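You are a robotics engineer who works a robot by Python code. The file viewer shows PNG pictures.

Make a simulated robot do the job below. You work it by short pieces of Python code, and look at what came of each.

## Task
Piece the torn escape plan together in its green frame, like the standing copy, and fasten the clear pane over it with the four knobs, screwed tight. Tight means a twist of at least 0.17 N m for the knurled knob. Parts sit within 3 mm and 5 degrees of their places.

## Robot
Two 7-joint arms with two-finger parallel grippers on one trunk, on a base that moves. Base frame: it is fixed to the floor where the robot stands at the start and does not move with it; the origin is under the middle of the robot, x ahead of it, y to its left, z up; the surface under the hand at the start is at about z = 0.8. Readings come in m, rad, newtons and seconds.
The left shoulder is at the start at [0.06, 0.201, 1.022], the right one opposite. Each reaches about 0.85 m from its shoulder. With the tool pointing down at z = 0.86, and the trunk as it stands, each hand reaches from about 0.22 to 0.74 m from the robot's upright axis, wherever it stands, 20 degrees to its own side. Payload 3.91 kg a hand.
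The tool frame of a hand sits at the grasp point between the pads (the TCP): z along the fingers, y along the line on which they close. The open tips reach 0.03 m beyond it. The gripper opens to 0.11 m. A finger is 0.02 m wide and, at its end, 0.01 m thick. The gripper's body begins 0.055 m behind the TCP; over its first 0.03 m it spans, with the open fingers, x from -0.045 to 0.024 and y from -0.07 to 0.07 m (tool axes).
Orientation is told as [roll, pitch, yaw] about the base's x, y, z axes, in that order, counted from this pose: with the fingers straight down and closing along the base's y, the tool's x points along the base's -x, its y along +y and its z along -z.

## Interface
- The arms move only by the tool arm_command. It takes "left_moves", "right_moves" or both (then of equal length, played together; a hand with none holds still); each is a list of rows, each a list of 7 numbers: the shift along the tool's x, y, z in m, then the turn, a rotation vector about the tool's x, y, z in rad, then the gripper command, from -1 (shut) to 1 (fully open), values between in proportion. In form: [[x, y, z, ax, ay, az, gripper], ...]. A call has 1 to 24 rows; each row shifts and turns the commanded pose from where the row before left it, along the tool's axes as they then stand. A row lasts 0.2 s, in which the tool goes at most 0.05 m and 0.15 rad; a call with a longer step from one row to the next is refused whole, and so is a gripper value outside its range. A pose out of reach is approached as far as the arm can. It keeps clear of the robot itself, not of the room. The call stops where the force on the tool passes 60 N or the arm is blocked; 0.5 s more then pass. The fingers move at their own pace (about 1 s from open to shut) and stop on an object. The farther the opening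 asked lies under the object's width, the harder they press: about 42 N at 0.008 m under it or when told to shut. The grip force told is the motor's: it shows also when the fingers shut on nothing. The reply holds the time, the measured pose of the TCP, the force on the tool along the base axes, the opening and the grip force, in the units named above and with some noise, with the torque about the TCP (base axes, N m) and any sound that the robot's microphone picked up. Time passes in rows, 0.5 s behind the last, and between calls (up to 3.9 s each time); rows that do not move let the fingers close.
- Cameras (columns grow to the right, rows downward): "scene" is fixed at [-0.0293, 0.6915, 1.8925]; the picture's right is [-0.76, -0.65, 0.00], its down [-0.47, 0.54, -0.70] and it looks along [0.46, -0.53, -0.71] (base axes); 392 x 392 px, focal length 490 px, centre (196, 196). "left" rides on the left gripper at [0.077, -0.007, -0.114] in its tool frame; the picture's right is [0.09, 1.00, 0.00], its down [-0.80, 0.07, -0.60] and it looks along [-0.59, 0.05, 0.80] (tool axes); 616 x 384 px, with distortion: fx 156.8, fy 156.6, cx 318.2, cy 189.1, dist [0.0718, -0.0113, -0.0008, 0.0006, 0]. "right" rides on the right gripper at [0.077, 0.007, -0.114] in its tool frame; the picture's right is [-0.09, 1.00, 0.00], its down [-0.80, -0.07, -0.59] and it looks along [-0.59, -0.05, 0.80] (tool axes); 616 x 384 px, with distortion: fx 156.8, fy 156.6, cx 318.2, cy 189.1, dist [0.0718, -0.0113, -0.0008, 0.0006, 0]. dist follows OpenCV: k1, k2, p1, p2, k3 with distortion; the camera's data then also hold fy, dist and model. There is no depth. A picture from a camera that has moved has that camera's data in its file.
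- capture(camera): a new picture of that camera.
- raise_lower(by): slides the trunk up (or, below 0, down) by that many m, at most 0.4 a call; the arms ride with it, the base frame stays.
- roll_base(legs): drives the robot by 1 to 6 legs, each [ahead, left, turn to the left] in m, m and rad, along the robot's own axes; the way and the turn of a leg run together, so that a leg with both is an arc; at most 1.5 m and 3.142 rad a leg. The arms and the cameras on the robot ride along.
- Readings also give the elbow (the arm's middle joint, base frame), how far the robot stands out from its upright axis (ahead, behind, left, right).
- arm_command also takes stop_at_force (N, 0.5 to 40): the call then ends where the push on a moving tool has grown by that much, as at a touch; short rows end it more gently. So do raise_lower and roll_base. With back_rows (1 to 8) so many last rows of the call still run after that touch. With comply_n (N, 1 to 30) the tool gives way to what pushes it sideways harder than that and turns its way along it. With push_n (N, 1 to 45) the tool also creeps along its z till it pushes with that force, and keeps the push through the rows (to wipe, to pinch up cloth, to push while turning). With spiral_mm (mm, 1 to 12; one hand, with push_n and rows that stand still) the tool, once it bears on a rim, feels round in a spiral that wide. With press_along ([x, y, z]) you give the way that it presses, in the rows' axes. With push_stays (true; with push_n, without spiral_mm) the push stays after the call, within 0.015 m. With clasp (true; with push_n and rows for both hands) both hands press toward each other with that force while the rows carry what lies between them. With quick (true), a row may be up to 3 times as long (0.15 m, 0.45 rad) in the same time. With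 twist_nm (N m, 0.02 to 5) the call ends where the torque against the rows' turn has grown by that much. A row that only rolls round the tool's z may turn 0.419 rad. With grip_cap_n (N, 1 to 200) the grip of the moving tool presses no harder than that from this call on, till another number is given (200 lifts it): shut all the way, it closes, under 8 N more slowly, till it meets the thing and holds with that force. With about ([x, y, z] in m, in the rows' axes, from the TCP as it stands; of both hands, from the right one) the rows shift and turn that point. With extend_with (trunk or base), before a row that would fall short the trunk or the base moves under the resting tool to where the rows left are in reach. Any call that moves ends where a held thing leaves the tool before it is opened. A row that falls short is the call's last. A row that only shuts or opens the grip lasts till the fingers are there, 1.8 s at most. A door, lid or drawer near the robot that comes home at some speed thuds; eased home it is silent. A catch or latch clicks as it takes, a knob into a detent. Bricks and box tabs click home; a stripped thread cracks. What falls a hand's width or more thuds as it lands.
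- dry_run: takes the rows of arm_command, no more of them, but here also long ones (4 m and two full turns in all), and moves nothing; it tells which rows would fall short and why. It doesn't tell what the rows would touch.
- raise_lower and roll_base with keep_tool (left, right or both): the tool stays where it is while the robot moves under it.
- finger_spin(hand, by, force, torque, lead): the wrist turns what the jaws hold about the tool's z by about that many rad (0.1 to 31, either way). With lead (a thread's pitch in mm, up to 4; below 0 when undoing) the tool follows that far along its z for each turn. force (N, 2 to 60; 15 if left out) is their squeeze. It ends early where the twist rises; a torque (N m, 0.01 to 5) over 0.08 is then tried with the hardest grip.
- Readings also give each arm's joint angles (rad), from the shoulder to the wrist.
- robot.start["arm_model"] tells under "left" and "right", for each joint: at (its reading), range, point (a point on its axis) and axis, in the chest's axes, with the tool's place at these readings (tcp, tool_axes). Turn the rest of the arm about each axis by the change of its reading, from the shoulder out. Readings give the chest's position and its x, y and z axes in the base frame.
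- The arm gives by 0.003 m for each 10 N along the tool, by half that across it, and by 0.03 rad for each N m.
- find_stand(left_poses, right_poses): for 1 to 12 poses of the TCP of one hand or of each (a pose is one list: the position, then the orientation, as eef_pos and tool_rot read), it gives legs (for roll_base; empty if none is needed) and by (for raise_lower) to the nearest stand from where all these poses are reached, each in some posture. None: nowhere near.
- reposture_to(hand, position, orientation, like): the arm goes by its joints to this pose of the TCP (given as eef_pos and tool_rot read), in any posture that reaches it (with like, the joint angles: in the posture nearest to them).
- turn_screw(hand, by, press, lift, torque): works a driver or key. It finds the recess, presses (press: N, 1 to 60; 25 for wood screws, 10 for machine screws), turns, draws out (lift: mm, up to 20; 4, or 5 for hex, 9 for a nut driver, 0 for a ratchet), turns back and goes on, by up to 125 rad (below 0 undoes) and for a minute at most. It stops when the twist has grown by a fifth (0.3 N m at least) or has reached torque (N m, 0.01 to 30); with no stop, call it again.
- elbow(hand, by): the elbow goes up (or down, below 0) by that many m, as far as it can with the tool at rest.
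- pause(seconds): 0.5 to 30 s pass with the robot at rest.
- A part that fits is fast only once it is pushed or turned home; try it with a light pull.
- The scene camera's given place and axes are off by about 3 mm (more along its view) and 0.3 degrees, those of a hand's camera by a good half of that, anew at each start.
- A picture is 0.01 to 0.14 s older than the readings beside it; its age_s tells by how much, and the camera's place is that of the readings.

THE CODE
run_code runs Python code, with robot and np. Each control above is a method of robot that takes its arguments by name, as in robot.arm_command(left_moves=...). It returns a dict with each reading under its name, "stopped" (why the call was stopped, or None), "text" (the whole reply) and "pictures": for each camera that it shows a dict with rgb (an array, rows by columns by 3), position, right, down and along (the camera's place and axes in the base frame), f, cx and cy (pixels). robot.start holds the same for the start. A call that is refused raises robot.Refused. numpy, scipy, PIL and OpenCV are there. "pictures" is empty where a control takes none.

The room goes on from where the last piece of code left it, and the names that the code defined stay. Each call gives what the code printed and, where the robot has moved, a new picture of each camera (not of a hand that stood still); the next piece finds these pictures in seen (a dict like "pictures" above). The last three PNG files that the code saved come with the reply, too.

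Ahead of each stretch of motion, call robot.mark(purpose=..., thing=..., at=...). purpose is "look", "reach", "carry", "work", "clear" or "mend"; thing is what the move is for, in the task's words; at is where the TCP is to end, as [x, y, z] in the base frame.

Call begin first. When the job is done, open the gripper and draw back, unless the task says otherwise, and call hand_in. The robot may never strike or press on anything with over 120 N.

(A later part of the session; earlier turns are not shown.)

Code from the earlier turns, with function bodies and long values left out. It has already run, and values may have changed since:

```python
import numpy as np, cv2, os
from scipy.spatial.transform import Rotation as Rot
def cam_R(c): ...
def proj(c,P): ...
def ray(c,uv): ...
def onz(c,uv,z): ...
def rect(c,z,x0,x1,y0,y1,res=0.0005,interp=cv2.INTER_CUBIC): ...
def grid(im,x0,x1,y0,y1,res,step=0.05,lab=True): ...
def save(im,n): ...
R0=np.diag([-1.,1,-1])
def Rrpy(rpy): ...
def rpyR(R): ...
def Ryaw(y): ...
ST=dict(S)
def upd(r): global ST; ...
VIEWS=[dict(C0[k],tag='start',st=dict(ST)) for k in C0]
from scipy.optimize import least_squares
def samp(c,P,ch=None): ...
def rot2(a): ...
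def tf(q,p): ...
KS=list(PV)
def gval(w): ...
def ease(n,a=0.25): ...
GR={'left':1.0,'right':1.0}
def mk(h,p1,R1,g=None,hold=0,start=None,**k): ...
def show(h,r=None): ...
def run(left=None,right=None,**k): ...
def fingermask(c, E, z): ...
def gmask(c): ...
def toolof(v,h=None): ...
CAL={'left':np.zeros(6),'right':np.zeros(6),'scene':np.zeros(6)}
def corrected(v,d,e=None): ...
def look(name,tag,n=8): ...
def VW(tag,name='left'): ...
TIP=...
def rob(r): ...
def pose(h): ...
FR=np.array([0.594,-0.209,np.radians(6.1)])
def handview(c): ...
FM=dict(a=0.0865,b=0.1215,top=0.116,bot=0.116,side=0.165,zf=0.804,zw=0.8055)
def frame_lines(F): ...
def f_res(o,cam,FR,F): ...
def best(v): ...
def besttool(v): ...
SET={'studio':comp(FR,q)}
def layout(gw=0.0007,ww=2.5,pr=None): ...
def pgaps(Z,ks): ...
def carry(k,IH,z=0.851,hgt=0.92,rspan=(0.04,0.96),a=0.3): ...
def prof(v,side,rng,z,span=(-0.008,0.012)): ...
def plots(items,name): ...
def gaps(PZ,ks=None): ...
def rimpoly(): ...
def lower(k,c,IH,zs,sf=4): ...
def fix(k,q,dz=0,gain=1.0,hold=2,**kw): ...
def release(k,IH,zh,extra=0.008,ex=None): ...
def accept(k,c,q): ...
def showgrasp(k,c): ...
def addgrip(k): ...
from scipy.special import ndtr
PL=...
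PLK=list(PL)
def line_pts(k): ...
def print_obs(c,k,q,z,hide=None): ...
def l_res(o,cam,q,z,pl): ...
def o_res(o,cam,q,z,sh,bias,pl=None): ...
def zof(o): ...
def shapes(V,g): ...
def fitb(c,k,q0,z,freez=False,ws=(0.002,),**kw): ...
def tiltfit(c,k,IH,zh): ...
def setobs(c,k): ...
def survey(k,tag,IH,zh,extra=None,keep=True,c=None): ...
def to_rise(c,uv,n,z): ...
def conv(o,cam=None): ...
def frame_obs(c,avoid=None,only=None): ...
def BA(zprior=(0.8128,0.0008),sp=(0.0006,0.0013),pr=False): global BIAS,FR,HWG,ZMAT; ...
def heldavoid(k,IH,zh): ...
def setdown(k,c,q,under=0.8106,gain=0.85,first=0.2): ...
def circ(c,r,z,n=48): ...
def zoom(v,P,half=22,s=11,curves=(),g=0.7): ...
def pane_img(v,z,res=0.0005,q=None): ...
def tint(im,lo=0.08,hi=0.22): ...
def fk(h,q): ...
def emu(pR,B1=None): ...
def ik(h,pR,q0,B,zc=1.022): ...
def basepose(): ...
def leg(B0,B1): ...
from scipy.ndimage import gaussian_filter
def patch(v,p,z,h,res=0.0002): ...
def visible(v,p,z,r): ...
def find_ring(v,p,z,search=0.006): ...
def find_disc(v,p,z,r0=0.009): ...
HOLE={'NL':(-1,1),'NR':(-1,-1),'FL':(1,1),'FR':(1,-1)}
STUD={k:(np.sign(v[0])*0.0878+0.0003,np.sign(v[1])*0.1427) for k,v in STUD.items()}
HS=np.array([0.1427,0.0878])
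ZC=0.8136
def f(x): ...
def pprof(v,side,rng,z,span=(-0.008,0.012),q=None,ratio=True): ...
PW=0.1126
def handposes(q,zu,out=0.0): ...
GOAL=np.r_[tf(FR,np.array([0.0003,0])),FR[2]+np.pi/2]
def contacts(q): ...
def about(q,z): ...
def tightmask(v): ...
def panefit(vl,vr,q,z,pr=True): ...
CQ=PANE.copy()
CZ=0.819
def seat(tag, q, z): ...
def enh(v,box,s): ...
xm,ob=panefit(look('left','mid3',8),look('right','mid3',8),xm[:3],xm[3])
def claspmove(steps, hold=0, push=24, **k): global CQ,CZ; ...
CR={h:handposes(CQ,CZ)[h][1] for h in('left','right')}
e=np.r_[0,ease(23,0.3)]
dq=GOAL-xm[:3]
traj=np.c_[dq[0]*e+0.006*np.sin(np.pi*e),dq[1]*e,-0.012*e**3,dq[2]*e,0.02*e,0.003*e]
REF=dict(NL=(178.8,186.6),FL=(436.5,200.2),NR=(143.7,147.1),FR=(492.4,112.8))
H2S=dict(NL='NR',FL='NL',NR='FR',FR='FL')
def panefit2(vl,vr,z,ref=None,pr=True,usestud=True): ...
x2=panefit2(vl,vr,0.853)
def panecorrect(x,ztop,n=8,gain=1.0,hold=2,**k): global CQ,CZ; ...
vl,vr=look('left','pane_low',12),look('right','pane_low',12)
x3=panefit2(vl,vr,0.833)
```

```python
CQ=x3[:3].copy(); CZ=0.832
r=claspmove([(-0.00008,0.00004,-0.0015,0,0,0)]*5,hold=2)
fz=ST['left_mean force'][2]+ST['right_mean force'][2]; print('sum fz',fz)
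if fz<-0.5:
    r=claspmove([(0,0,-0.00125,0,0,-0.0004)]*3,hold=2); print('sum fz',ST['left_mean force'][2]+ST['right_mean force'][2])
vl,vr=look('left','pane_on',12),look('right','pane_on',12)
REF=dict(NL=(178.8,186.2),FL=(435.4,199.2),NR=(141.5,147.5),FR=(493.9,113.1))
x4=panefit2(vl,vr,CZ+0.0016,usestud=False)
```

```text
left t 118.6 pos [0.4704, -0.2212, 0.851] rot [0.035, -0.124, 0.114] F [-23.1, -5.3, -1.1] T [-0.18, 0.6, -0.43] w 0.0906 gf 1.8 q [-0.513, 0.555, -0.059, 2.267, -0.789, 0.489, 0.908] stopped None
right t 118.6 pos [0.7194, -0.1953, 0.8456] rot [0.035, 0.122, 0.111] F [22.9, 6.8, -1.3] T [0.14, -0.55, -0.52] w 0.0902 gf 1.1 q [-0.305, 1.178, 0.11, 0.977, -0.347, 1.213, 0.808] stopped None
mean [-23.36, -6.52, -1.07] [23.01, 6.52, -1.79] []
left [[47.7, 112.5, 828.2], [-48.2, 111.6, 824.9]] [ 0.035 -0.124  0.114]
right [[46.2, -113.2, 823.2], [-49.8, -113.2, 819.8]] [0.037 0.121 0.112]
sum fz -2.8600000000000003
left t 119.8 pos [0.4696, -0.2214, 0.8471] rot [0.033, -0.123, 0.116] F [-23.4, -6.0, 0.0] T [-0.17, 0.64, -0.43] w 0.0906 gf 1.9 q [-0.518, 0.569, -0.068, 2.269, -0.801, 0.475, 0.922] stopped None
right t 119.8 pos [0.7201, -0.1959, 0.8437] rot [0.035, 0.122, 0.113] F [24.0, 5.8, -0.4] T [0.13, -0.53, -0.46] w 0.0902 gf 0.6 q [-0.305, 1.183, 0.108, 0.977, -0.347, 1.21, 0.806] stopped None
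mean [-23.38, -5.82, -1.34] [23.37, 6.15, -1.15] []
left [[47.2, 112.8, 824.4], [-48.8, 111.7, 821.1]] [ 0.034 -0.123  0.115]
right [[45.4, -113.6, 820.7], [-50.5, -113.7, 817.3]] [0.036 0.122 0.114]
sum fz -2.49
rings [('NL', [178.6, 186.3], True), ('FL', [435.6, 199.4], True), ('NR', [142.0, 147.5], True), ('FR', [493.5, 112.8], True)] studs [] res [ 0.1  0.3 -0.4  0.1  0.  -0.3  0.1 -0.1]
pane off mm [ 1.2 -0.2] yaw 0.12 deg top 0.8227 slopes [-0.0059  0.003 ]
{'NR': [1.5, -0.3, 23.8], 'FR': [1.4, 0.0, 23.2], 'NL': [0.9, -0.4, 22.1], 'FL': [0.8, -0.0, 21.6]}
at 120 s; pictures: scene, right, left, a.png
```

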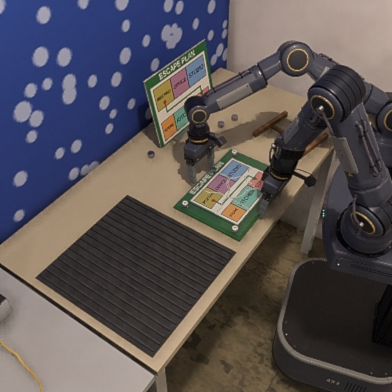

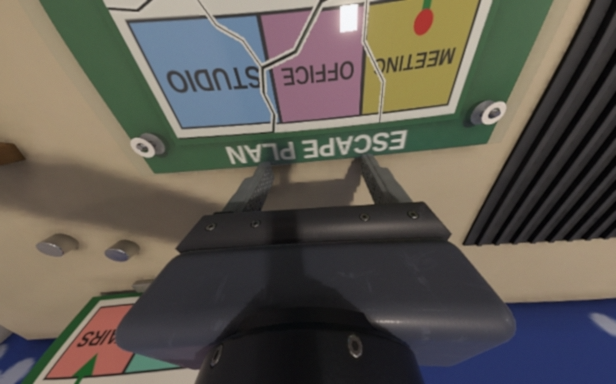

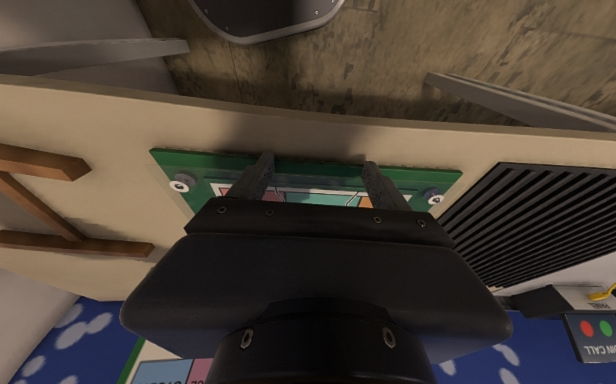

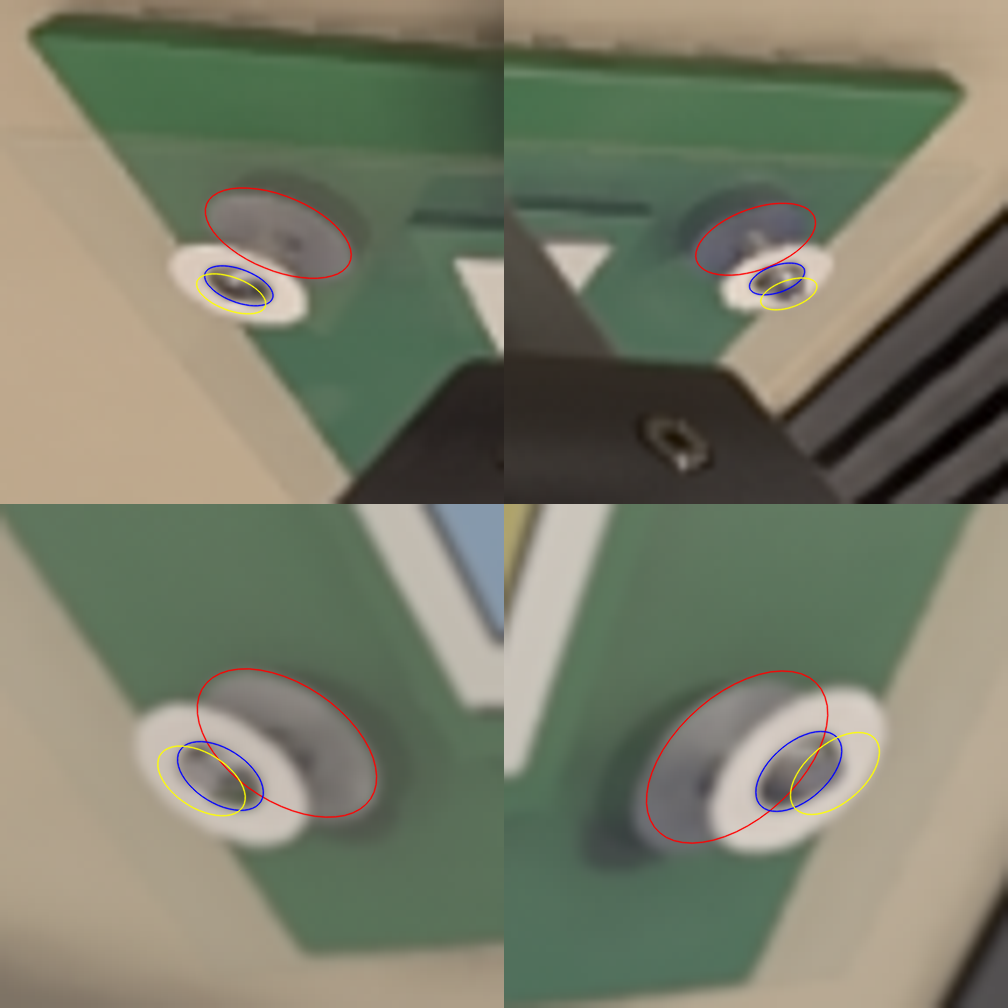

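```python
r=claspmove([(-0.0001,0,-0.0014,0,0,-0.0009)]*3,hold=1,push=14)
robot.mark(purpose='clear',thing='clear pane',at=[0.458,-0.223,0.845])
ey=np.r_[rot2(GOAL[2])[:,1],0]; g=gval(0.09)
rw={h:[[*map(float,CR[h].T@(s*ey*d)),0,0,0,g] for d in(0.001,0.001,0.001,0.002,0.004,0.005)] for h,s in(('left',1),('right',-1))}
r=run(rw['left'],rw['right']); print([l for l in r['text'].split('\n') if 'sound' in l or 'heard' in l])
vl,vr=look('left','pane_set',12),look('right','pane_set',12)
ref={n:proj(vl if n[1]=='L' else vr,np.r_[tf(GOAL,HS*HOLE[n]),0.8168]) for n in HOLE}; REF=ref
x5=panefit2(vl,vr,0.8168,usestud=False)
```

```text
left t 121.0 pos [0.4692, -0.2213, 0.8419] rot [0.03, -0.138, 0.117] F [-13.1, -3.0, -0.8] T [-0.12, 0.31, -0.27] w 0.0906 gf 1.4 q [-0.538, 0.583, -0.099, 2.283, -0.838, 0.429, 0.962] stopped None
right t 121.0 pos [0.7189, -0.1944, 0.8411] rot [0.03, 0.135, 0.114] F [14.7, 3.8, 5.2] T [-0.12, -0.28, -0.43] w 0.0902 gf 1.2 q [-0.304, 1.197, 0.11, 0.956, -0.344, 1.227, 0.799] stopped None
mean None None []
left [[46.4, 113.2, 819.1], [-49.6, 112.0, 816.2]] [ 0.03  -0.138  0.117]
right [[46.3, -113.0, 818.2], [-49.6, -113.3, 815.3]] [0.031 0.135 0.116]
left t 123.3 pos [0.4611, -0.2234, 0.842] rot [0.033, -0.155, 0.128] F [0.8, 0.5, -0.3] T [-0.02, 0.01, 0.02] w 0.0901 gf 0.1 q [-0.593, 0.571, -0.143, 2.325, -0.88, 0.396, 1.031] stopped None
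right t 123.3 pos [0.7266, -0.1938, 0.8368] rot [0.032, 0.156, 0.132] F [0.6, -0.1, 0.4] T [-0.02, -0.02, 0.01] w 0.0901 gf 0.1 q [-0.291, 1.236, 0.115, 0.883, -0.337, 1.278, 0.757] stopped None
[]
rings [('NL', [184.7, 188.0], True), ('FL', [430.0, 203.3], True), ('NR', [138.2, 131.2], True), ('FR', [497.3, 104.8], True)] studs [] res [ 0.2 -0.2  0.2  0.2 -0.1  0.3 -0.2 -0.2]
pane off mm [-0.7  0.1] yaw -0.04 deg top 0.8155 slopes [0.0001 0.0045]
{'NR': [-0.8, 0.2, 15.8], 'FR': [-0.7, 0.1, 15.1], 'NL': [-0.6, 0.2, 15.9], 'FL': [-0.6, 0.1, 15.1]}
at 123 s; pictures: scene, right, left, a.png
```

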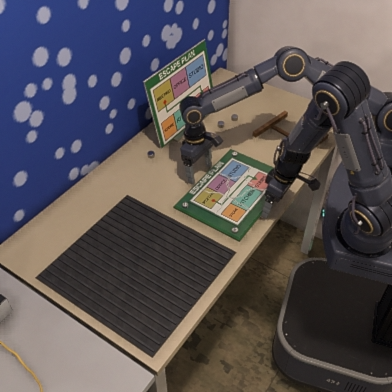

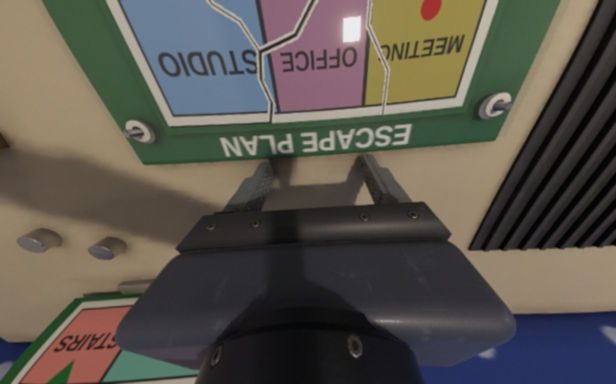

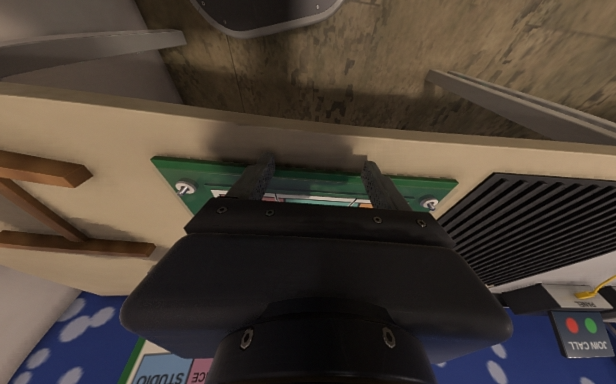

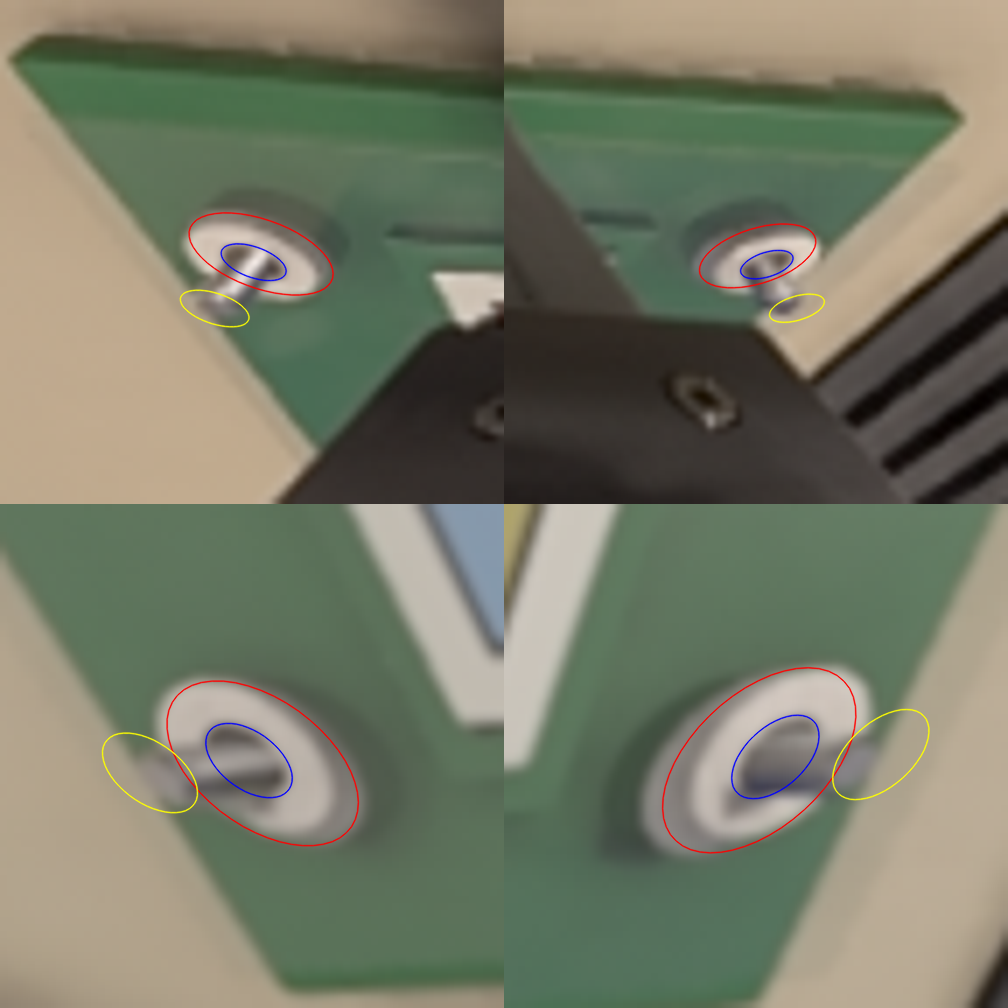

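```python
KN={1:(0.9097,-0.1600),2:(0.8166,-0.3120),3:(0.840,-0.443),4:(0.825,-0.507)}
ims=[]
for k,t,h in((1,'grip_store','left'),(1,'down_kitchen','left'),(2,'over_pane','left'),(2,'down_studio','left'),(2,'plan_done','left'),(2,'down_office','left'),(3,'at_pane','left'),(3,'over_pane','left'),(3,'down_office','left'),(4,'at_pane','left'),(4,'over_pane','left'),(4,'mid3','right')):
    v=best(VW(t,h)); p=KN[k]; im=zoom(v,np.r_[p,0.807],half=30,s=6,curves=[(circ(p,0.011,0.814),(255,0,0)),(circ(p,0.011,0.80),(0,255,255))]); cv2.putText(im,'%d %s'%(k,t),(5,15),0,0.5,(255,255,0),1); ims.append(im)
save(np.vstack([np.hstack(ims[i:i+4]) for i in(0,4,8)]),'a.png')
B=(0.76,1.0,-0.58,-0.08)
save(np.vstack([grid(rect(best(VW(t,h)),0.814,*B,res=0.0005),*B,0.0005) for t,h in(('pane_hover','right'),('down_office','left'),('plan_done','left'))]),'b.png')
```

```text
at 123 s; pictures: a.png, b.png
```

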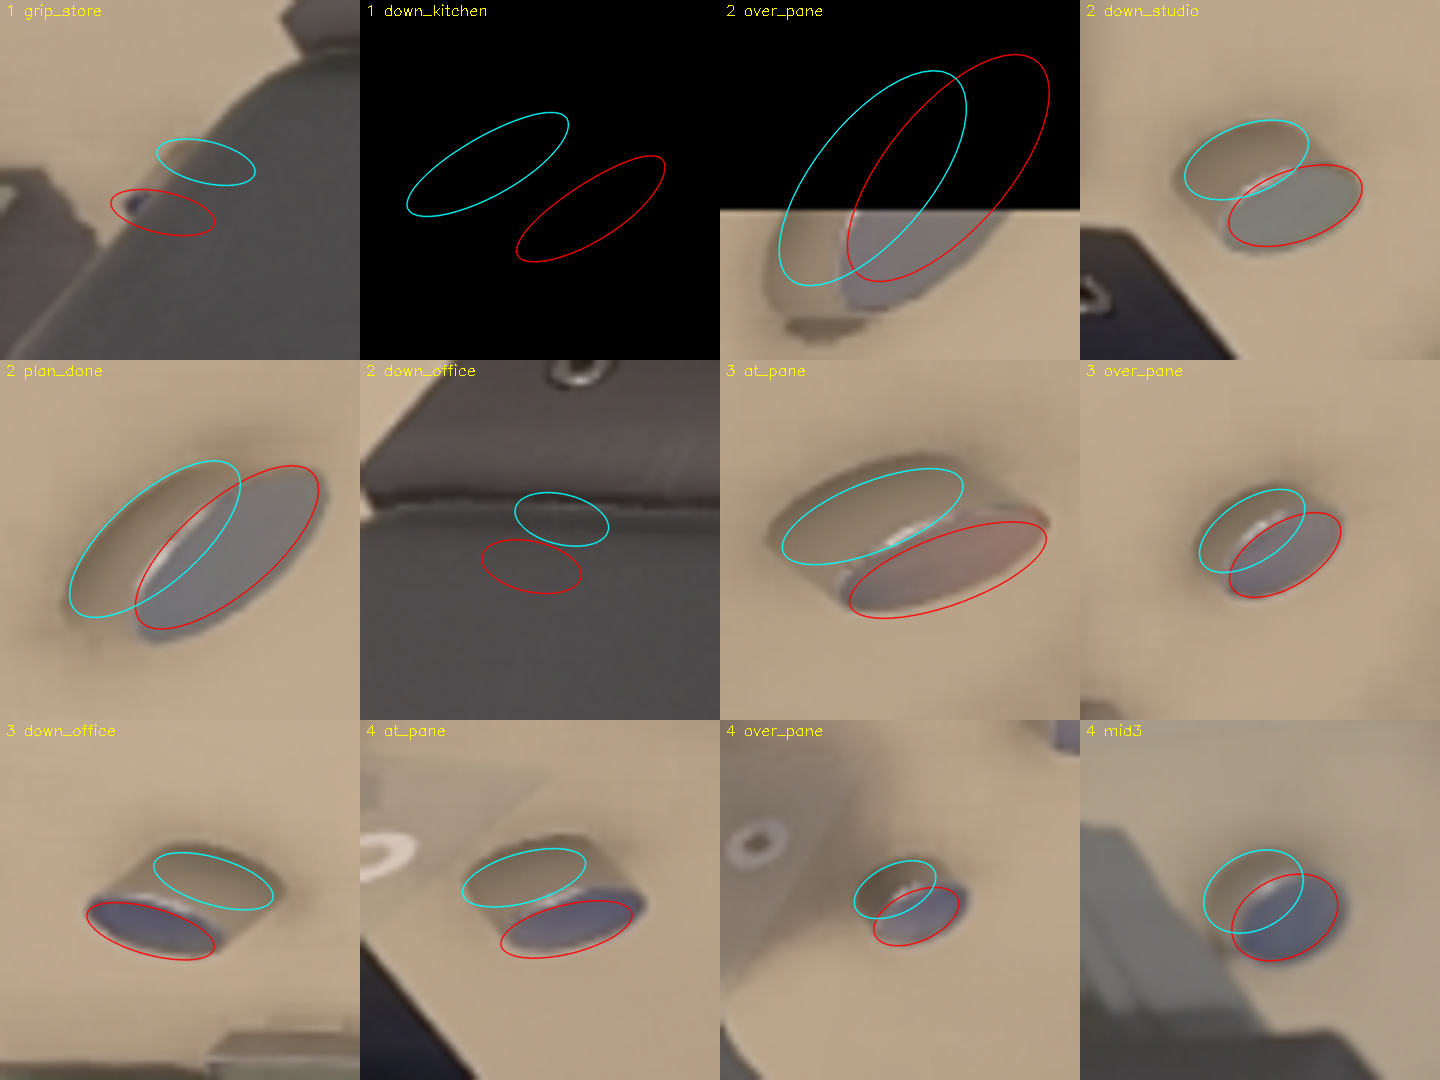

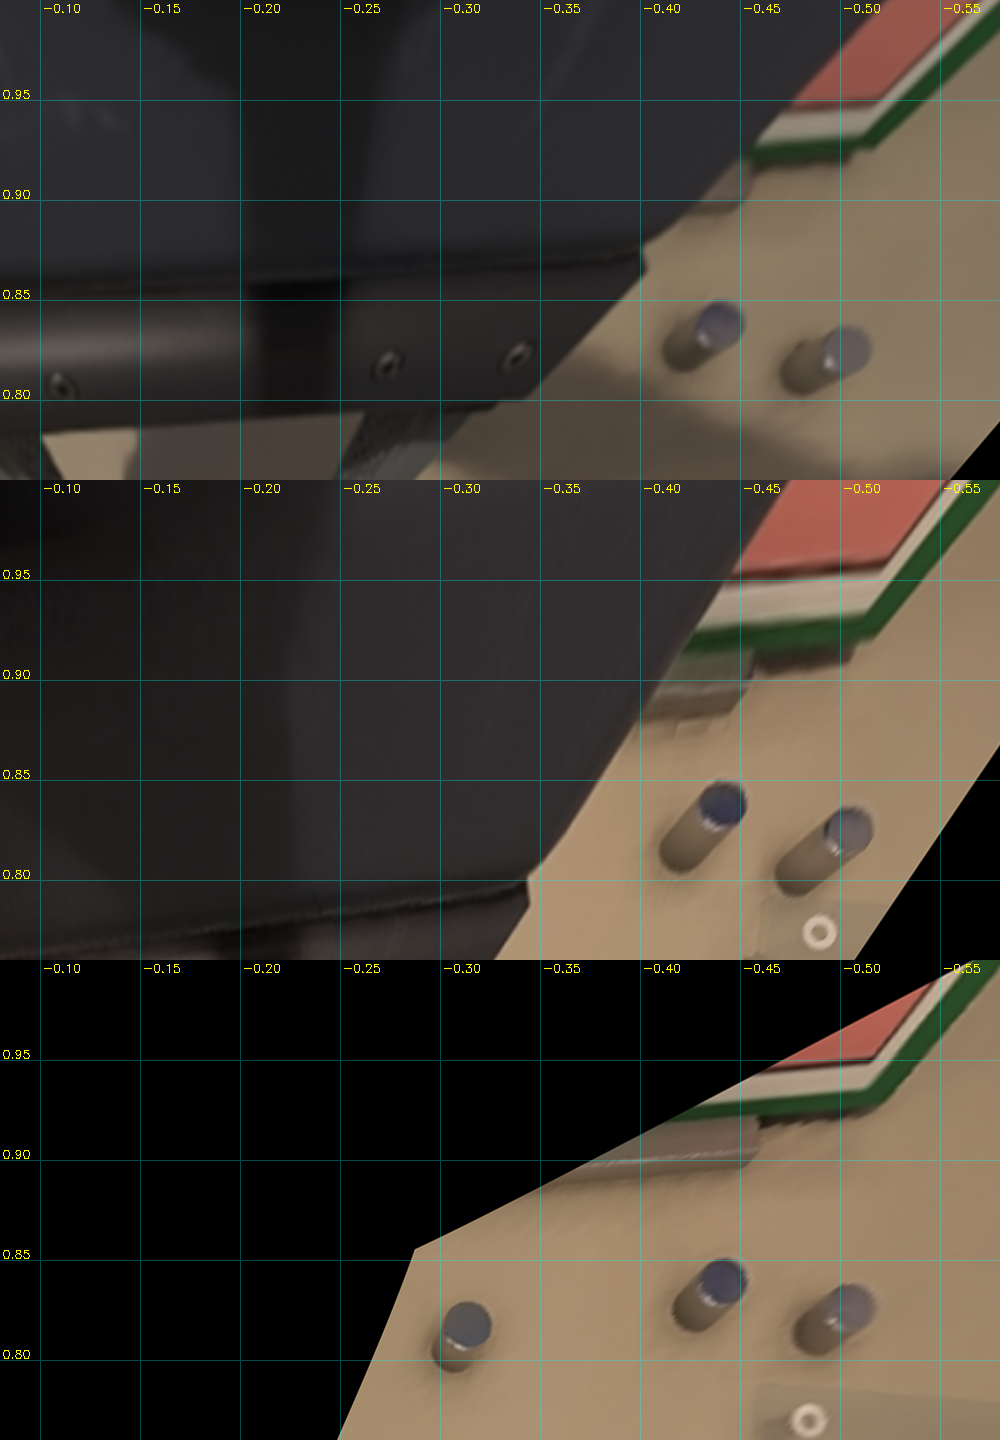

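```python
KN={1:(0.9097,-0.1580),2:(0.8172,-0.3135),3:(0.8385,-0.441),4:(0.8255,-0.505)}
p,R=pose('right'); pl,Rl=pose('left'); tgt=np.r_[KN[2],0.858]
lr=mk('left',[0.44,0.20,0.98],Ryaw(np.radians(-50)),g=gval(0.044),via=[[pl[0]-0.005,pl[1],0.98],[pl[0],pl[1],0.98]],vmax=0.045)
rr=mk('right',tgt,Ryaw(np.radians(6)),g=gval(0.044),via=[[p[0]+0.005,p[1],0.91],[p[0],p[1],0.91],[*KN[2],0.91],[*KN[2],0.91]],n=len(lr)-1,hold=1)
print(len(lr),robot.dry_run(left_moves=lr,right_moves=rr)['text'])
robot.mark(purpose='reach',thing='first knurled knob',at=[*KN[2],0.8362])
run(lr,rr)
c=look('right','over_k2',16); print(pose('right')[0]-tgt,rpyR(pose('right')[1]))
save(np.hstack([zoom(c,np.r_[KN[2],0.81],half=40,s=9,curves=[(circ(KN[2],0.012,0.814),(255,0,0)),(circ(KN[2],0.012,0.80),(0,255,255))]),zoom(c,np.r_[KN[2],0.81],half=40,s=9)]),'a.png')
```

```text
15 every row is in reach
left t 127.3 pos [0.4412, 0.2004, 0.9818] rot [0.003, 0.0, -0.871] F [0.2, 0.4, 1.4] T [0.02, 0.03, -0.05] w 0.0451 gf 0.0 q [0.4, 0.447, -0.12, 1.29, -0.265, 1.241, -1.691] stopped None
right t 127.3 pos [0.8184, -0.3127, 0.8572] rot [0.004, 0.001, 0.111] F [0.0, 0.4, -0.2] T [0.0, 0.01, -0.05] w 0.0441 gf 0.0 q [-0.126, 1.056, 0.03, 1.018, -0.407, 1.15, 0.597] stopped None
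[ 0.00163295  0.00090148 -0.00029493] [0.00413573 0.00025775 0.10933436]
at 127 s; pictures: scene, right, left, a.png
```

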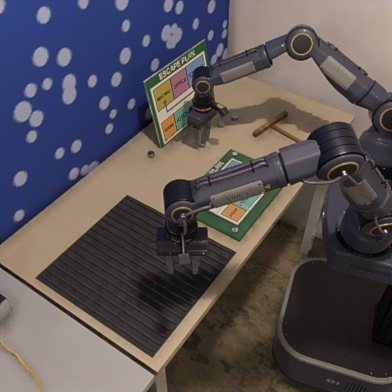

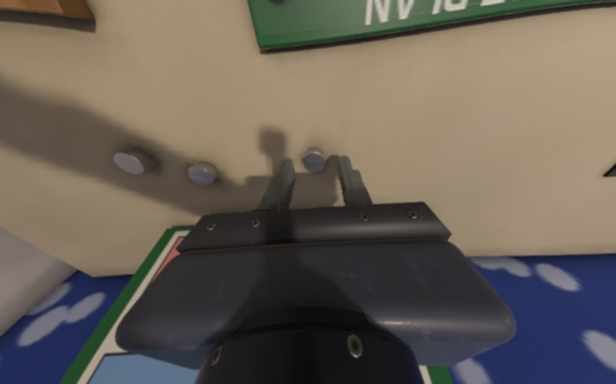

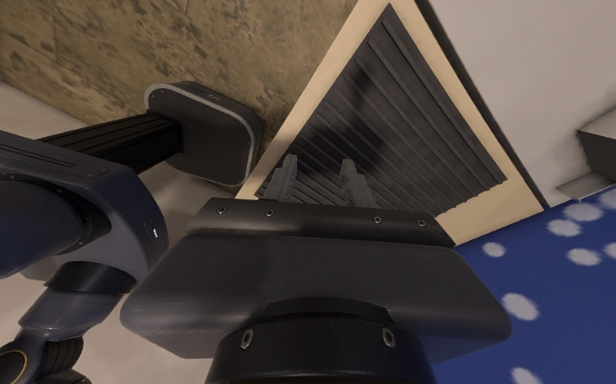

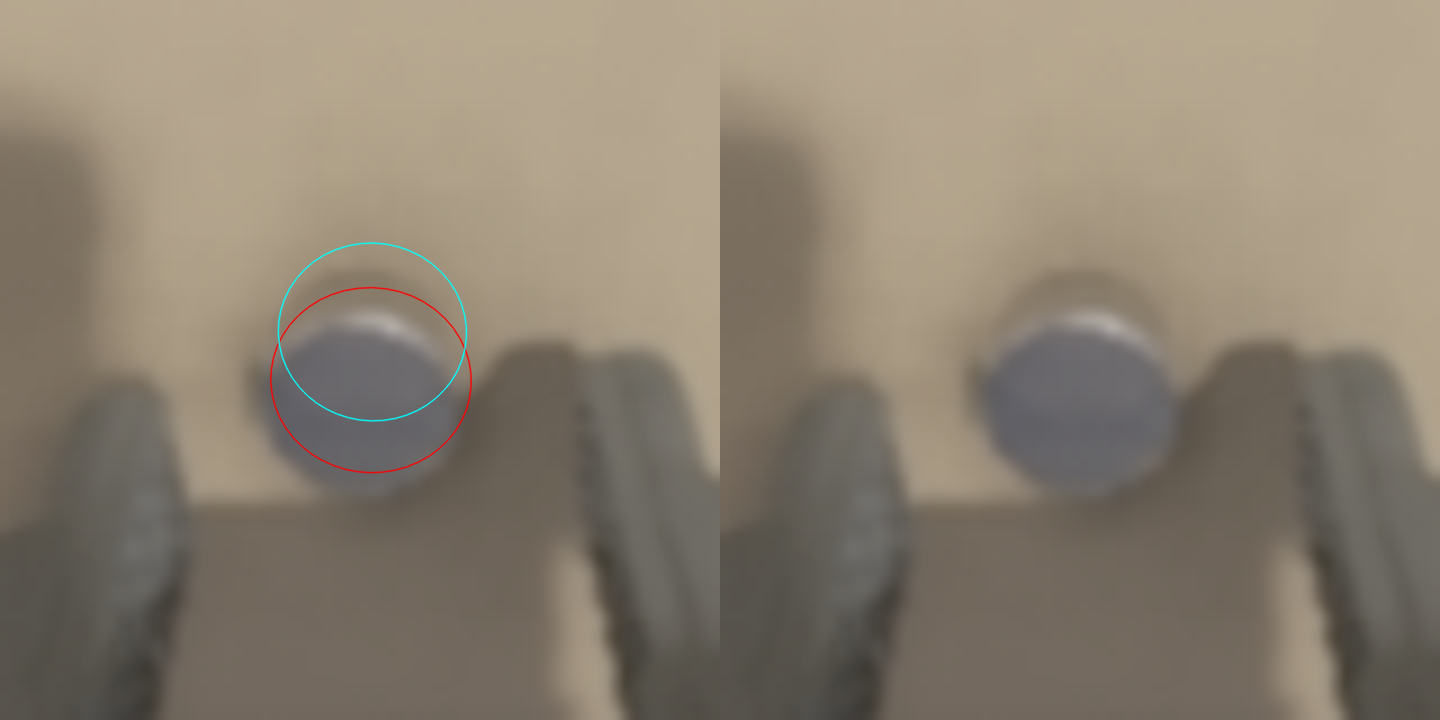

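```python
for t in('pane_hover','pane_low'):
    for h in('left','right'):
        v=VW(t,h); print(t,h,(v['e']*1000).round(1),((besttool(v)[0]-np.array(v['st'][h+'_eef_pos']))*1000).round(1))
v=VW('over_pane','right'); p,R=toolof(v); print('right tips res',(proj(v,p+np.array(TIP['right'][0])@R.T)-TIP['right'][1]).round(1).tolist())
v=VW('pre_studio'); p,R=toolof(v); print('left tips res',(proj(v,p+np.array(TIP['left'][0])@R.T)-TIP['left'][1]).round(1).tolist())
for h in('left','right'):
    D=[];A=[]
    for v in VIEWS:
        if v['name']==h:
            p,R=toolof(v); D.append(R.T@(np.array(v['st'][h+'_eef_pos'])-p)); A.append(Rot.from_matrix(R.T@Rrpy(v['st'][h+'_tool_rot'])).as_rotvec())
    print(h,len(D),(np.mean(D,0)*1000).round(2),(np.std(D,0)*1000).round(2),(np.mean(A,0)*1000).round(2),(np.std(A,0)*1000).round(2))
p,R=toolof(c); print(p,ST['right_eef_pos'],rpyR(R),ST['right_tool_rot'])
def find_knob(v,p,z=0.814,search=0.007):
    im,a=patch(v,p,z,0.016+search); t=np.log((im[...,2]+1).clip(1)/(im[...,0]+1).clip(1)).astype(np.float32); b=np.arange(-80,81)*0.0002; r=np.hypot(*np.meshgrid(b,b))
    M=cv2.matchTemplate(t,gaussian_filter((r<0.0117).astype(np.float32),4),cv2.TM_CCOEFF_NORMED); i,j=np.unravel_index(M.argmax(),M.shape)
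    return np.r_[p[0]+a[i+80],p[1]+a[j+80],z],M.max()
for k in(2,3,4):
    for t,h in(('over_k2','right'),('pane_hover','right'),('pane_set','right'),('mid3','right'),('plan_done','left'),('over_pane','left'),('at_pane','left'),('down_studio','left'),('down_kitchen','left'),('down_office','left'),('down_meeting','left')):
        v=best(VW(t,h)); u=proj(v,np.r_[KN[k],0.814])
        if not(10<u[0]<606 and 10<u[1]<374): continue
        P,m=find_knob(v,KN[k])
        if m>0.8: print(k,t,h,P.round(4),round(m,2))
ob=frame_obs(c,only=['oT','oR']); print([(o['nm'],o['foot'],float((np.median(f_res(o,c,FR,FM)[0])*1000).round(2))) for o in ob])
```

```text
pane_hover left [ 0.3 -0.1 -0.3  1.3 -0.8  0.5] [-0.7  0.   0.5]
pane_hover right [-0.6 -0.2 -0.3 -0.1  1.  -0.8] [-0.6  0.5  0.6]
pane_low left [ 0.2 -0.2  1.2  0.9  1.   0.3] [-0.4  1.4  0.6]
pane_low right [-0.3 -1.2 -1.8  0.9  0.6 -0.8] [-0.1  1.   1.7]
right tips res [[0.1, -0.1], [0.4, 0.6], [0.1, -0.1], [-0.3, 0.1]]
left tips res [[0.1, -0.1], [0.2, 0.9], [-0.0, -0.4], [-0.8, 1.6]]
left 54 [-0.22 -0.12  0.25] [0.73 1.11 0.84] [-0.03  0.55 -0.38] [1.43 1.43 1.28]
right 18 [ 0.41 -0.6   0.49] [0.93 0.63 1.03] [-0.45 -0.08  0.21] [1.28 1.6  1.31]
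[ 0.8192659  -0.31249705  0.85821014] [0.8184, -0.3127, 0.8572] [ 0.00427269 -0.00048428  0.10766863] [0.004, 0.001, 0.111]
2 over_k2 right [ 0.8206 -0.3147  0.814 ] 0.98
2 plan_done left [ 0.8168 -0.3137  0.814 ] 0.97
2 down_studio left [ 0.8158 -0.3133  0.814 ] 0.96
2 down_kitchen left [ 0.8146 -0.3109  0.814 ] 0.92
3 over_k2 right [ 0.8417 -0.4414  0.814 ] 0.97
3 pane_hover right [ 0.8375 -0.4392  0.814 ] 0.94
3 pane_set right [ 0.8357 -0.437   0.814 ] 0.95
3 mid3 right [ 0.8385 -0.4426  0.814 ] 0.95
3 plan_done left [ 0.8387 -0.4408  0.814 ] 0.95
3 over_pane left [ 0.8381 -0.4422  0.814 ] 0.96
3 down_office left [ 0.8361 -0.4408  0.814 ] 0.92
3 down_meeting left [ 0.8361 -0.4402  0.814 ] 0.89
4 over_k2 right [ 0.8285 -0.5038  0.814 ] 0.96
4 pane_hover right [ 0.8247 -0.5024  0.814 ] 0.95
4 pane_set right [ 0.8231 -0.4992  0.814 ] 0.95
4 mid3 right [ 0.8265 -0.5068  0.814 ] 0.95
4 plan_done left [ 0.8257 -0.504   0.814 ] 0.94
4 over_pane left [ 0.8261 -0.505   0.814 ] 0.93
4 at_pane left [ 0.8243 -0.5026  0.814 ] 0.93
4 down_office left [ 0.8245 -0.5034  0.814 ] 0.92
4 down_meeting left [ 0.8237 -0.5026  0.814 ] 0.89
[]
at 127 s; pictures: none, as the robot has not moved
```

```python
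def knob_pick(h,k,c,z=0.8364):
    p,R=toolof(c); pm,Rm=pose(h); P,m=find_knob(c,KN[k],0.814+p[2]-pm[2]); off=P[:2]-p[:2]; print('offset',(off*1000).round(1),round(m,2))
    rows=mk(h,np.r_[pm[:2]+off,z],Ryaw(rpyR(Rm)[2]),n=4,start=(pm,Rm),a=0.4); GR[h]=-1
    run(**{h:rows+[[0]*6+[-1]]},grip_cap_n=20)
    c=look(h,'grip_k%d'%k,12); zt=0.814-pose(h)[0][2]; return knob_inhand(c,zt)
def knob_inhand(c,zt):
    v=handview(c); P,m=find_knob(v,(0,0),zt,0.004); print('knob in hand',(P*1000).round(1),round(m,2))
    save(np.hstack([zoom(v,P,half=30,s=10,curves=[(circ(P,0.012,zt),(255,0,0)),(circ(P,0.012,zt-0.014),(0,255,255))]),zoom(v,P,half=30,s=10)]),'b.png'); return P
KH=knob_pick('right',2,c)
```

```text
offset [ 1.1 -2.2] 0.98
right t 131.3 pos [0.8188, -0.3164, 0.838] rot [-0.006, 0.004, 0.109] F [0.4, -0.4, 0.7] T [0.0, 0.0, -0.01] w 0.024 gf 19.6 q [-0.115, 1.087, 0.019, 1.021, -0.412, 1.119, 0.595] stopped None
knob in hand [  0.6  -0.8 -23.6] 0.75
at 131 s; pictures: scene, right, b.png
```

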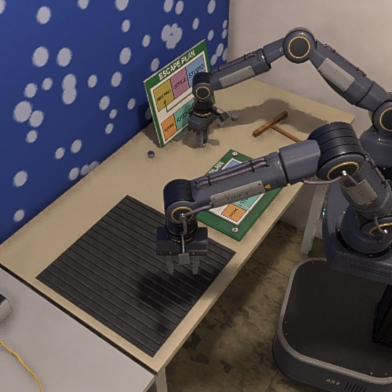

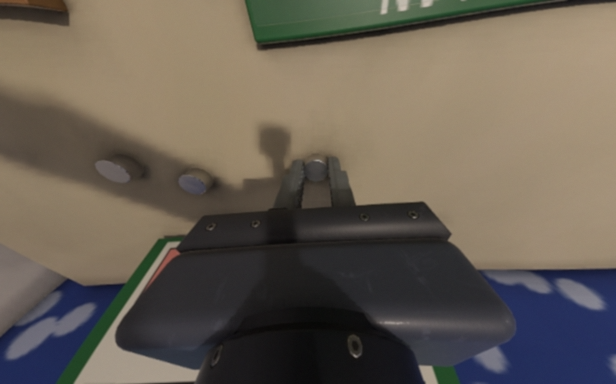

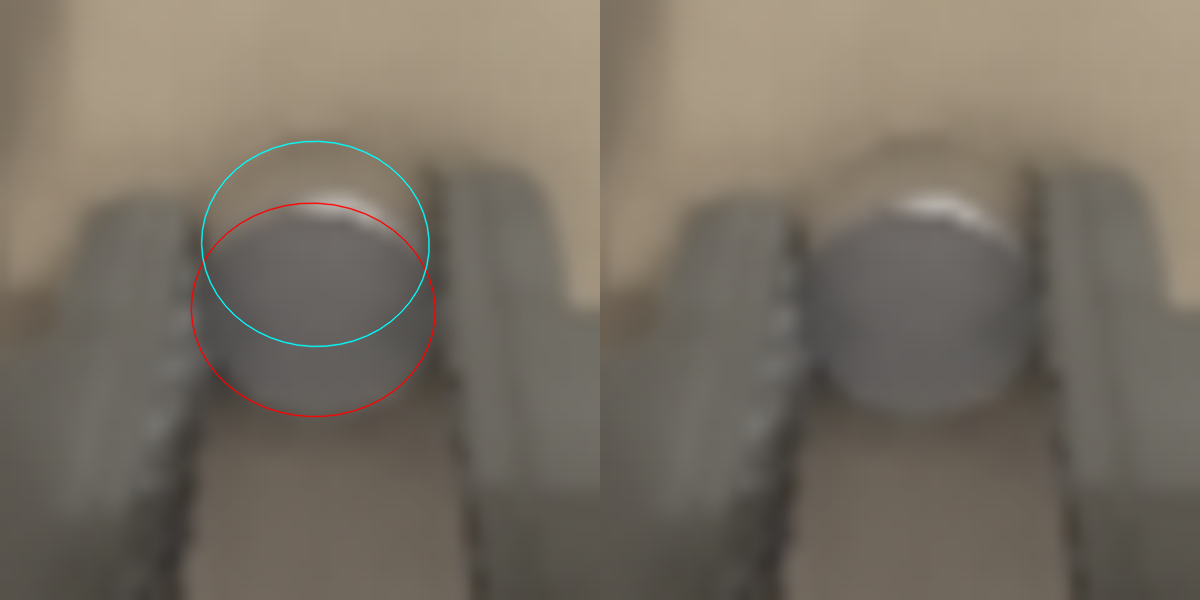

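```python
SW={n:tf(FR,np.array(STUD[n])) for n in STUD}; ZT=0.8255
def knob_carry(h,n,yaw,thing,gap=0.009,hgt=0.92):
    p,R=pose(h); tgt=np.r_[SW[n],ZT+gap+0.014-KH[2]]
    rows=mk(h,tgt,Ryaw(np.radians(yaw)),via=[[p[0],p[1],hgt],[p[0],p[1],hgt],[*SW[n],hgt],[*SW[n],hgt]],rspan=(0.12,0.95),wmax=0.148,a=0.3,hold=2,vmax=0.045)
    txt=robot.dry_run(**{h+'_moves':rows[:24]})['text']; print(len(rows),txt)
    if not txt.startswith('every'): return
    robot.mark(purpose='carry',thing=thing,at=[*map(float,SW[n]),float(tgt[2]-gap)]); run(**{h:rows}); p,R=pose(h); print('err',((p-tgt)*1000).round(1),rpyR(R).round(4))
def print_obs2(c,k,q,z,sig,rng=0.003):
    res=[]
    for li,px,py in line_pts(k):
        n=PLK[int(li)]; nn=rot2(q[2])@(np.array([1.,0]) if n[0]=='x' else np.array([0,1.])); tt=np.array([-nn[1],nn[0]]); p=tf(q,np.array([px,py])); G='G' in n
        w=(0.004 if G else 0.002)+rng
        if not fingermask(c,np.array([[0,*(p-nn*w)],[0,*(p+nn*w)]]),z).all(): continue
        uv=proj(c,np.r_[p,z]); Jn=(proj(c,np.r_[p+nn*1e-4,z])-uv)*1e4; Jt=(proj(c,np.r_[p+tt*1e-4,z])-uv)*1e4; ppm=abs(Jn[0]*Jt[1]-Jn[1]*Jt[0])/np.linalg.norm(Jt)
        if ppm<560: continue
        ts=np.arange(-w,w+1e-9,0.0002); v=np.mean([samp(c,np.c_[p+tt*e+ts[:,None]*nn,np.full(len(ts),z)],0 if G else None) for e in(-0.001,0,0.001)],0)
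        if np.isnan(v).any(): continue
        sg=sig/ppm; hw=0.002 if G else 0.0005; t0=np.arange(-rng,rng+1e-6,0.00005)[:,None]
        a=ndtr((ts-t0+hw)/sg); b=ndtr((ts-t0-hw)/sg); A=np.stack([1-a,a-b,b],-1)
        co=np.linalg.solve(A.transpose(0,2,1)@A,(A.transpose(0,2,1)@v)[...,None]); e=(((A@co)[...,0]-v)**2).mean(1); co=co[...,0]
        e[co[:,1]>0.85*np.minimum(co[:,0],co[:,2])]=1e9; j=np.argmin(e)
        if j in(0,len(e)-1) or np.sqrt(e[j])>0.04*co[j,[0,2]].max(): continue
        res.append((li,*proj(c,np.r_[p+nn*t0[j,0],z]),ppm))
    res=np.array(res).reshape(-1,4)
    return dict(k=k,li=res[:,0].astype(int),ld=ray(c,res[:,1:3])@cam_R(c).T,lppm=res[:,3])
def locate(c):
    h=c['name']; m=gmask(c); cv2.circle(m,(316,165),22,1,-1); z=FM['zf']+0.005; pl=np.array([PL[k] for k in PLK]); p2,R2=np.array(c['st'][h+'_eef_pos']),Rrpy(c['st'][h+'_tool_rot']); samp(c,np.zeros((1,3))+[0.5,0,0.8],0); samp(c,np.zeros((1,3))+[0.5,0,0.8],None)
    for rng in(0.0035,0.0015):
        ob=[o for o in(print_obs2(best(c),k,SET[k],z,1.0 if h=='right' else 0.55,rng) for k in KS) if len(o['li'])]
        def f(e):
            cam=corrected(c,CAL[h],e); p,R=besttool(dict(c,e=e))
            return np.concatenate([rob(l_res(o,cam,SET[o['k']],z,pl)*0.6)*0.6 for o in ob]+[e[:3]/0.001,e[3:]/0.0015,(p-p2)/0.001,Rot.from_matrix(R@R2.T).as_rotvec()/0.0015])
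        c['e']=least_squares(f,c.get('e',np.zeros(6)),x_scale=0.001).x
    print('view err',(c['e']*1000).round(1),[(o['k'],len(o['li']),float(np.sqrt(np.mean(l_res(o,best(c),SET[o['k']],z,pl)**2)).round(1))) for o in ob])
def knob_survey(h,n,tag):
    c=look(h,tag,14); locate(c); p,R=besttool(c); Pb=p+R@R0@(KH-[0,0,0.014]); off=Pb[:2]-SW[n]
    print('tool',p.round(4),rpyR(R).round(4),'knob bottom z %.4f'%Pb[2],'off mm',(off*1000).round(2))
    v=best(c); save(np.hstack([zoom(v,np.r_[SW[n],0.828],half=34,s=10,curves=[(circ(SW[n],0.009,ZC),(255,0,0)),(circ(SW[n],0.003,0.816),(0,255,255)),(circ(SW[n],0.003,ZT),(255,255,0)),(circ(Pb,0.012,Pb[2]),(0,0,255))]),zoom(v,np.r_[SW[n],0.828],half=34,s=10)]),'a.png')
    return c,off,Pb[2]
KH=np.array([0.0003,-0.0004,KH[2]])
knob_carry('right','NL',110,'first knurled knob')
c,off,zb=knob_survey('right','NL','hover_k2')
```

```text
22 every row is in reach
right t 135.8 pos [0.4925, -0.073, 0.87] rot [-0.002, 0.004, 1.92] F [0.0, 0.2, -0.5] T [-0.02, 0.0, 0.01] w 0.024 gf 19.9 q [-0.637, 1.227, 0.429, 1.166, -0.693, 1.185, -0.29] stopped None
err [ 0.3  0.9 -1.9] [-1.2000e-03  2.1000e-03  1.9188e+00]
view err [ 0.3  0.  -0.8  1.9 -0.5 -1.3] [('meeting', 51, 0.4), ('store', 52, 0.4), ('kitchen', 4, 0.2)]
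tool [ 0.4911 -0.073   0.871 ] [-1.4000e-03  2.2000e-03  1.9185e+00] knob bottom z 0.8334 off mm [-0.04  0.97]
at 136 s; pictures: scene, right, a.png
```

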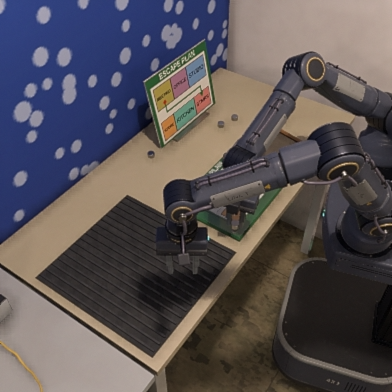

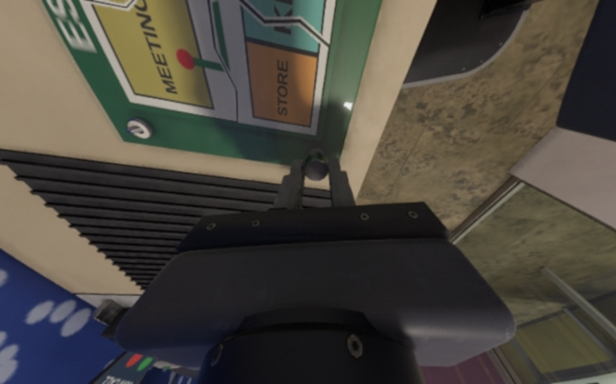

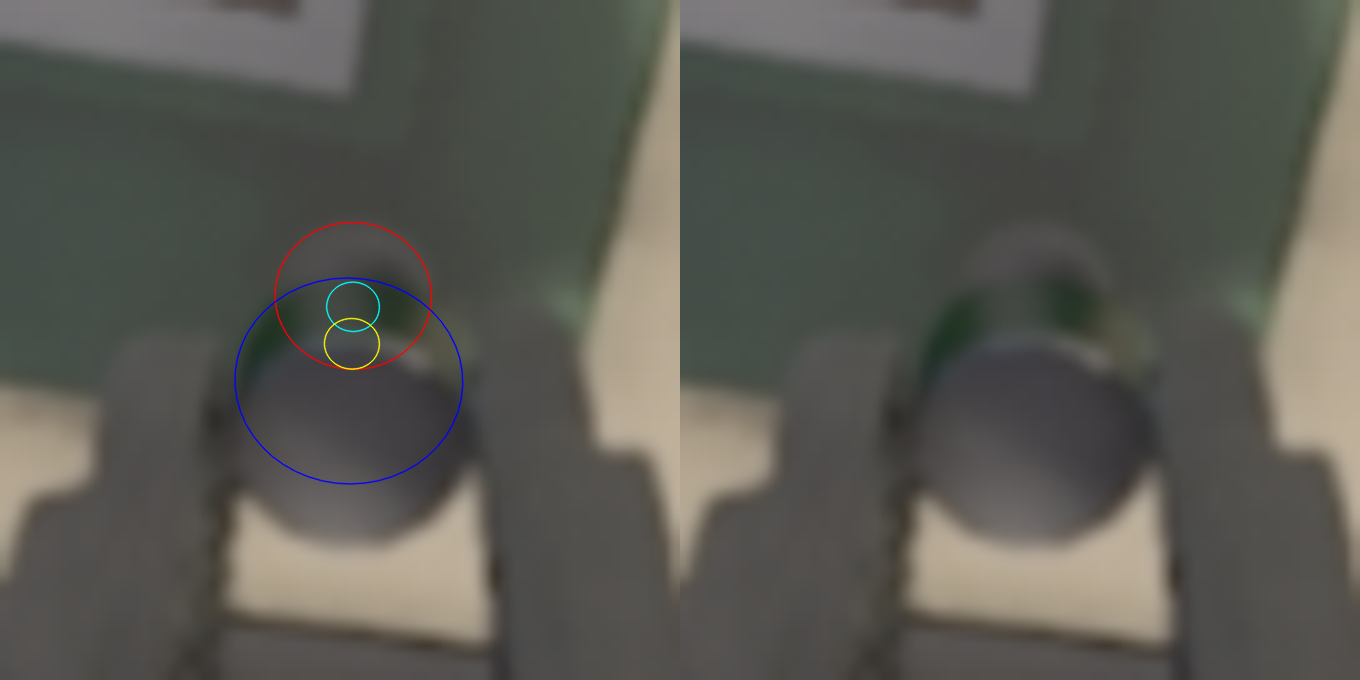

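```python
def extra(r): return [l for l in r['text'].split('\n') if not any(l.startswith(a) for a in('clock','left_','right_','trunk','robot x','stands','chest'))]
def knob_seat(h,off,zb,push=4):
    p,R=pose(h); dz=0.8262-zb
    rows=[[*map(float,R.T@np.r_[-off*0.85,dz*0.4]),0,0,0,-1]]+[[*map(float,R.T@[0,0,dz*0.3]),0,0,0,-1]]*2
    run(**{h:rows})
    r=run(**{h:[[0]*6+[-1]]*5},push_n=push); print(ST.get(h+'_mean force'),extra(r))
knob_seat('right',off,zb)
c,off,zb=knob_survey('right','NL','seat_k2')
```

```text
right t 136.8 pos [0.4916, -0.0733, 0.8638] rot [0.0, 0.005, 1.918] F [0.8, -0.5, 0.1] T [-0.05, -0.04, 0.0] w 0.024 gf 19.8 q [-0.635, 1.236, 0.424, 1.169, -0.696, 1.173, -0.288] stopped None
right t 138.0 pos [0.4915, -0.0732, 0.8635] rot [-0.001, 0.005, 1.918] F [0.8, -1.9, 3.2] T [-0.06, -0.02, 0.02] w 0.024 gf 19.5 q [-0.637, 1.237, 0.424, 1.168, -0.696, 1.175, -0.288] stopped None
[0.6, -1.85, 2.84] ["right joints allow a turn about the tool's z of: [4.014, -2.793]"]
view err [ 1.7 -0.4 -0.6  0.9 -0.9  0.2] [('meeting', 51, 0.4), ('store', 52, 0.4), ('kitchen', 4, 0.3)]
tool [ 0.4914 -0.0735  0.8645] [-5.0000e-04  4.5000e-03  1.9181e+00] knob bottom z 0.8269 off mm [0.28 0.33]
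at 138 s; pictures: scene, right, a.png
```

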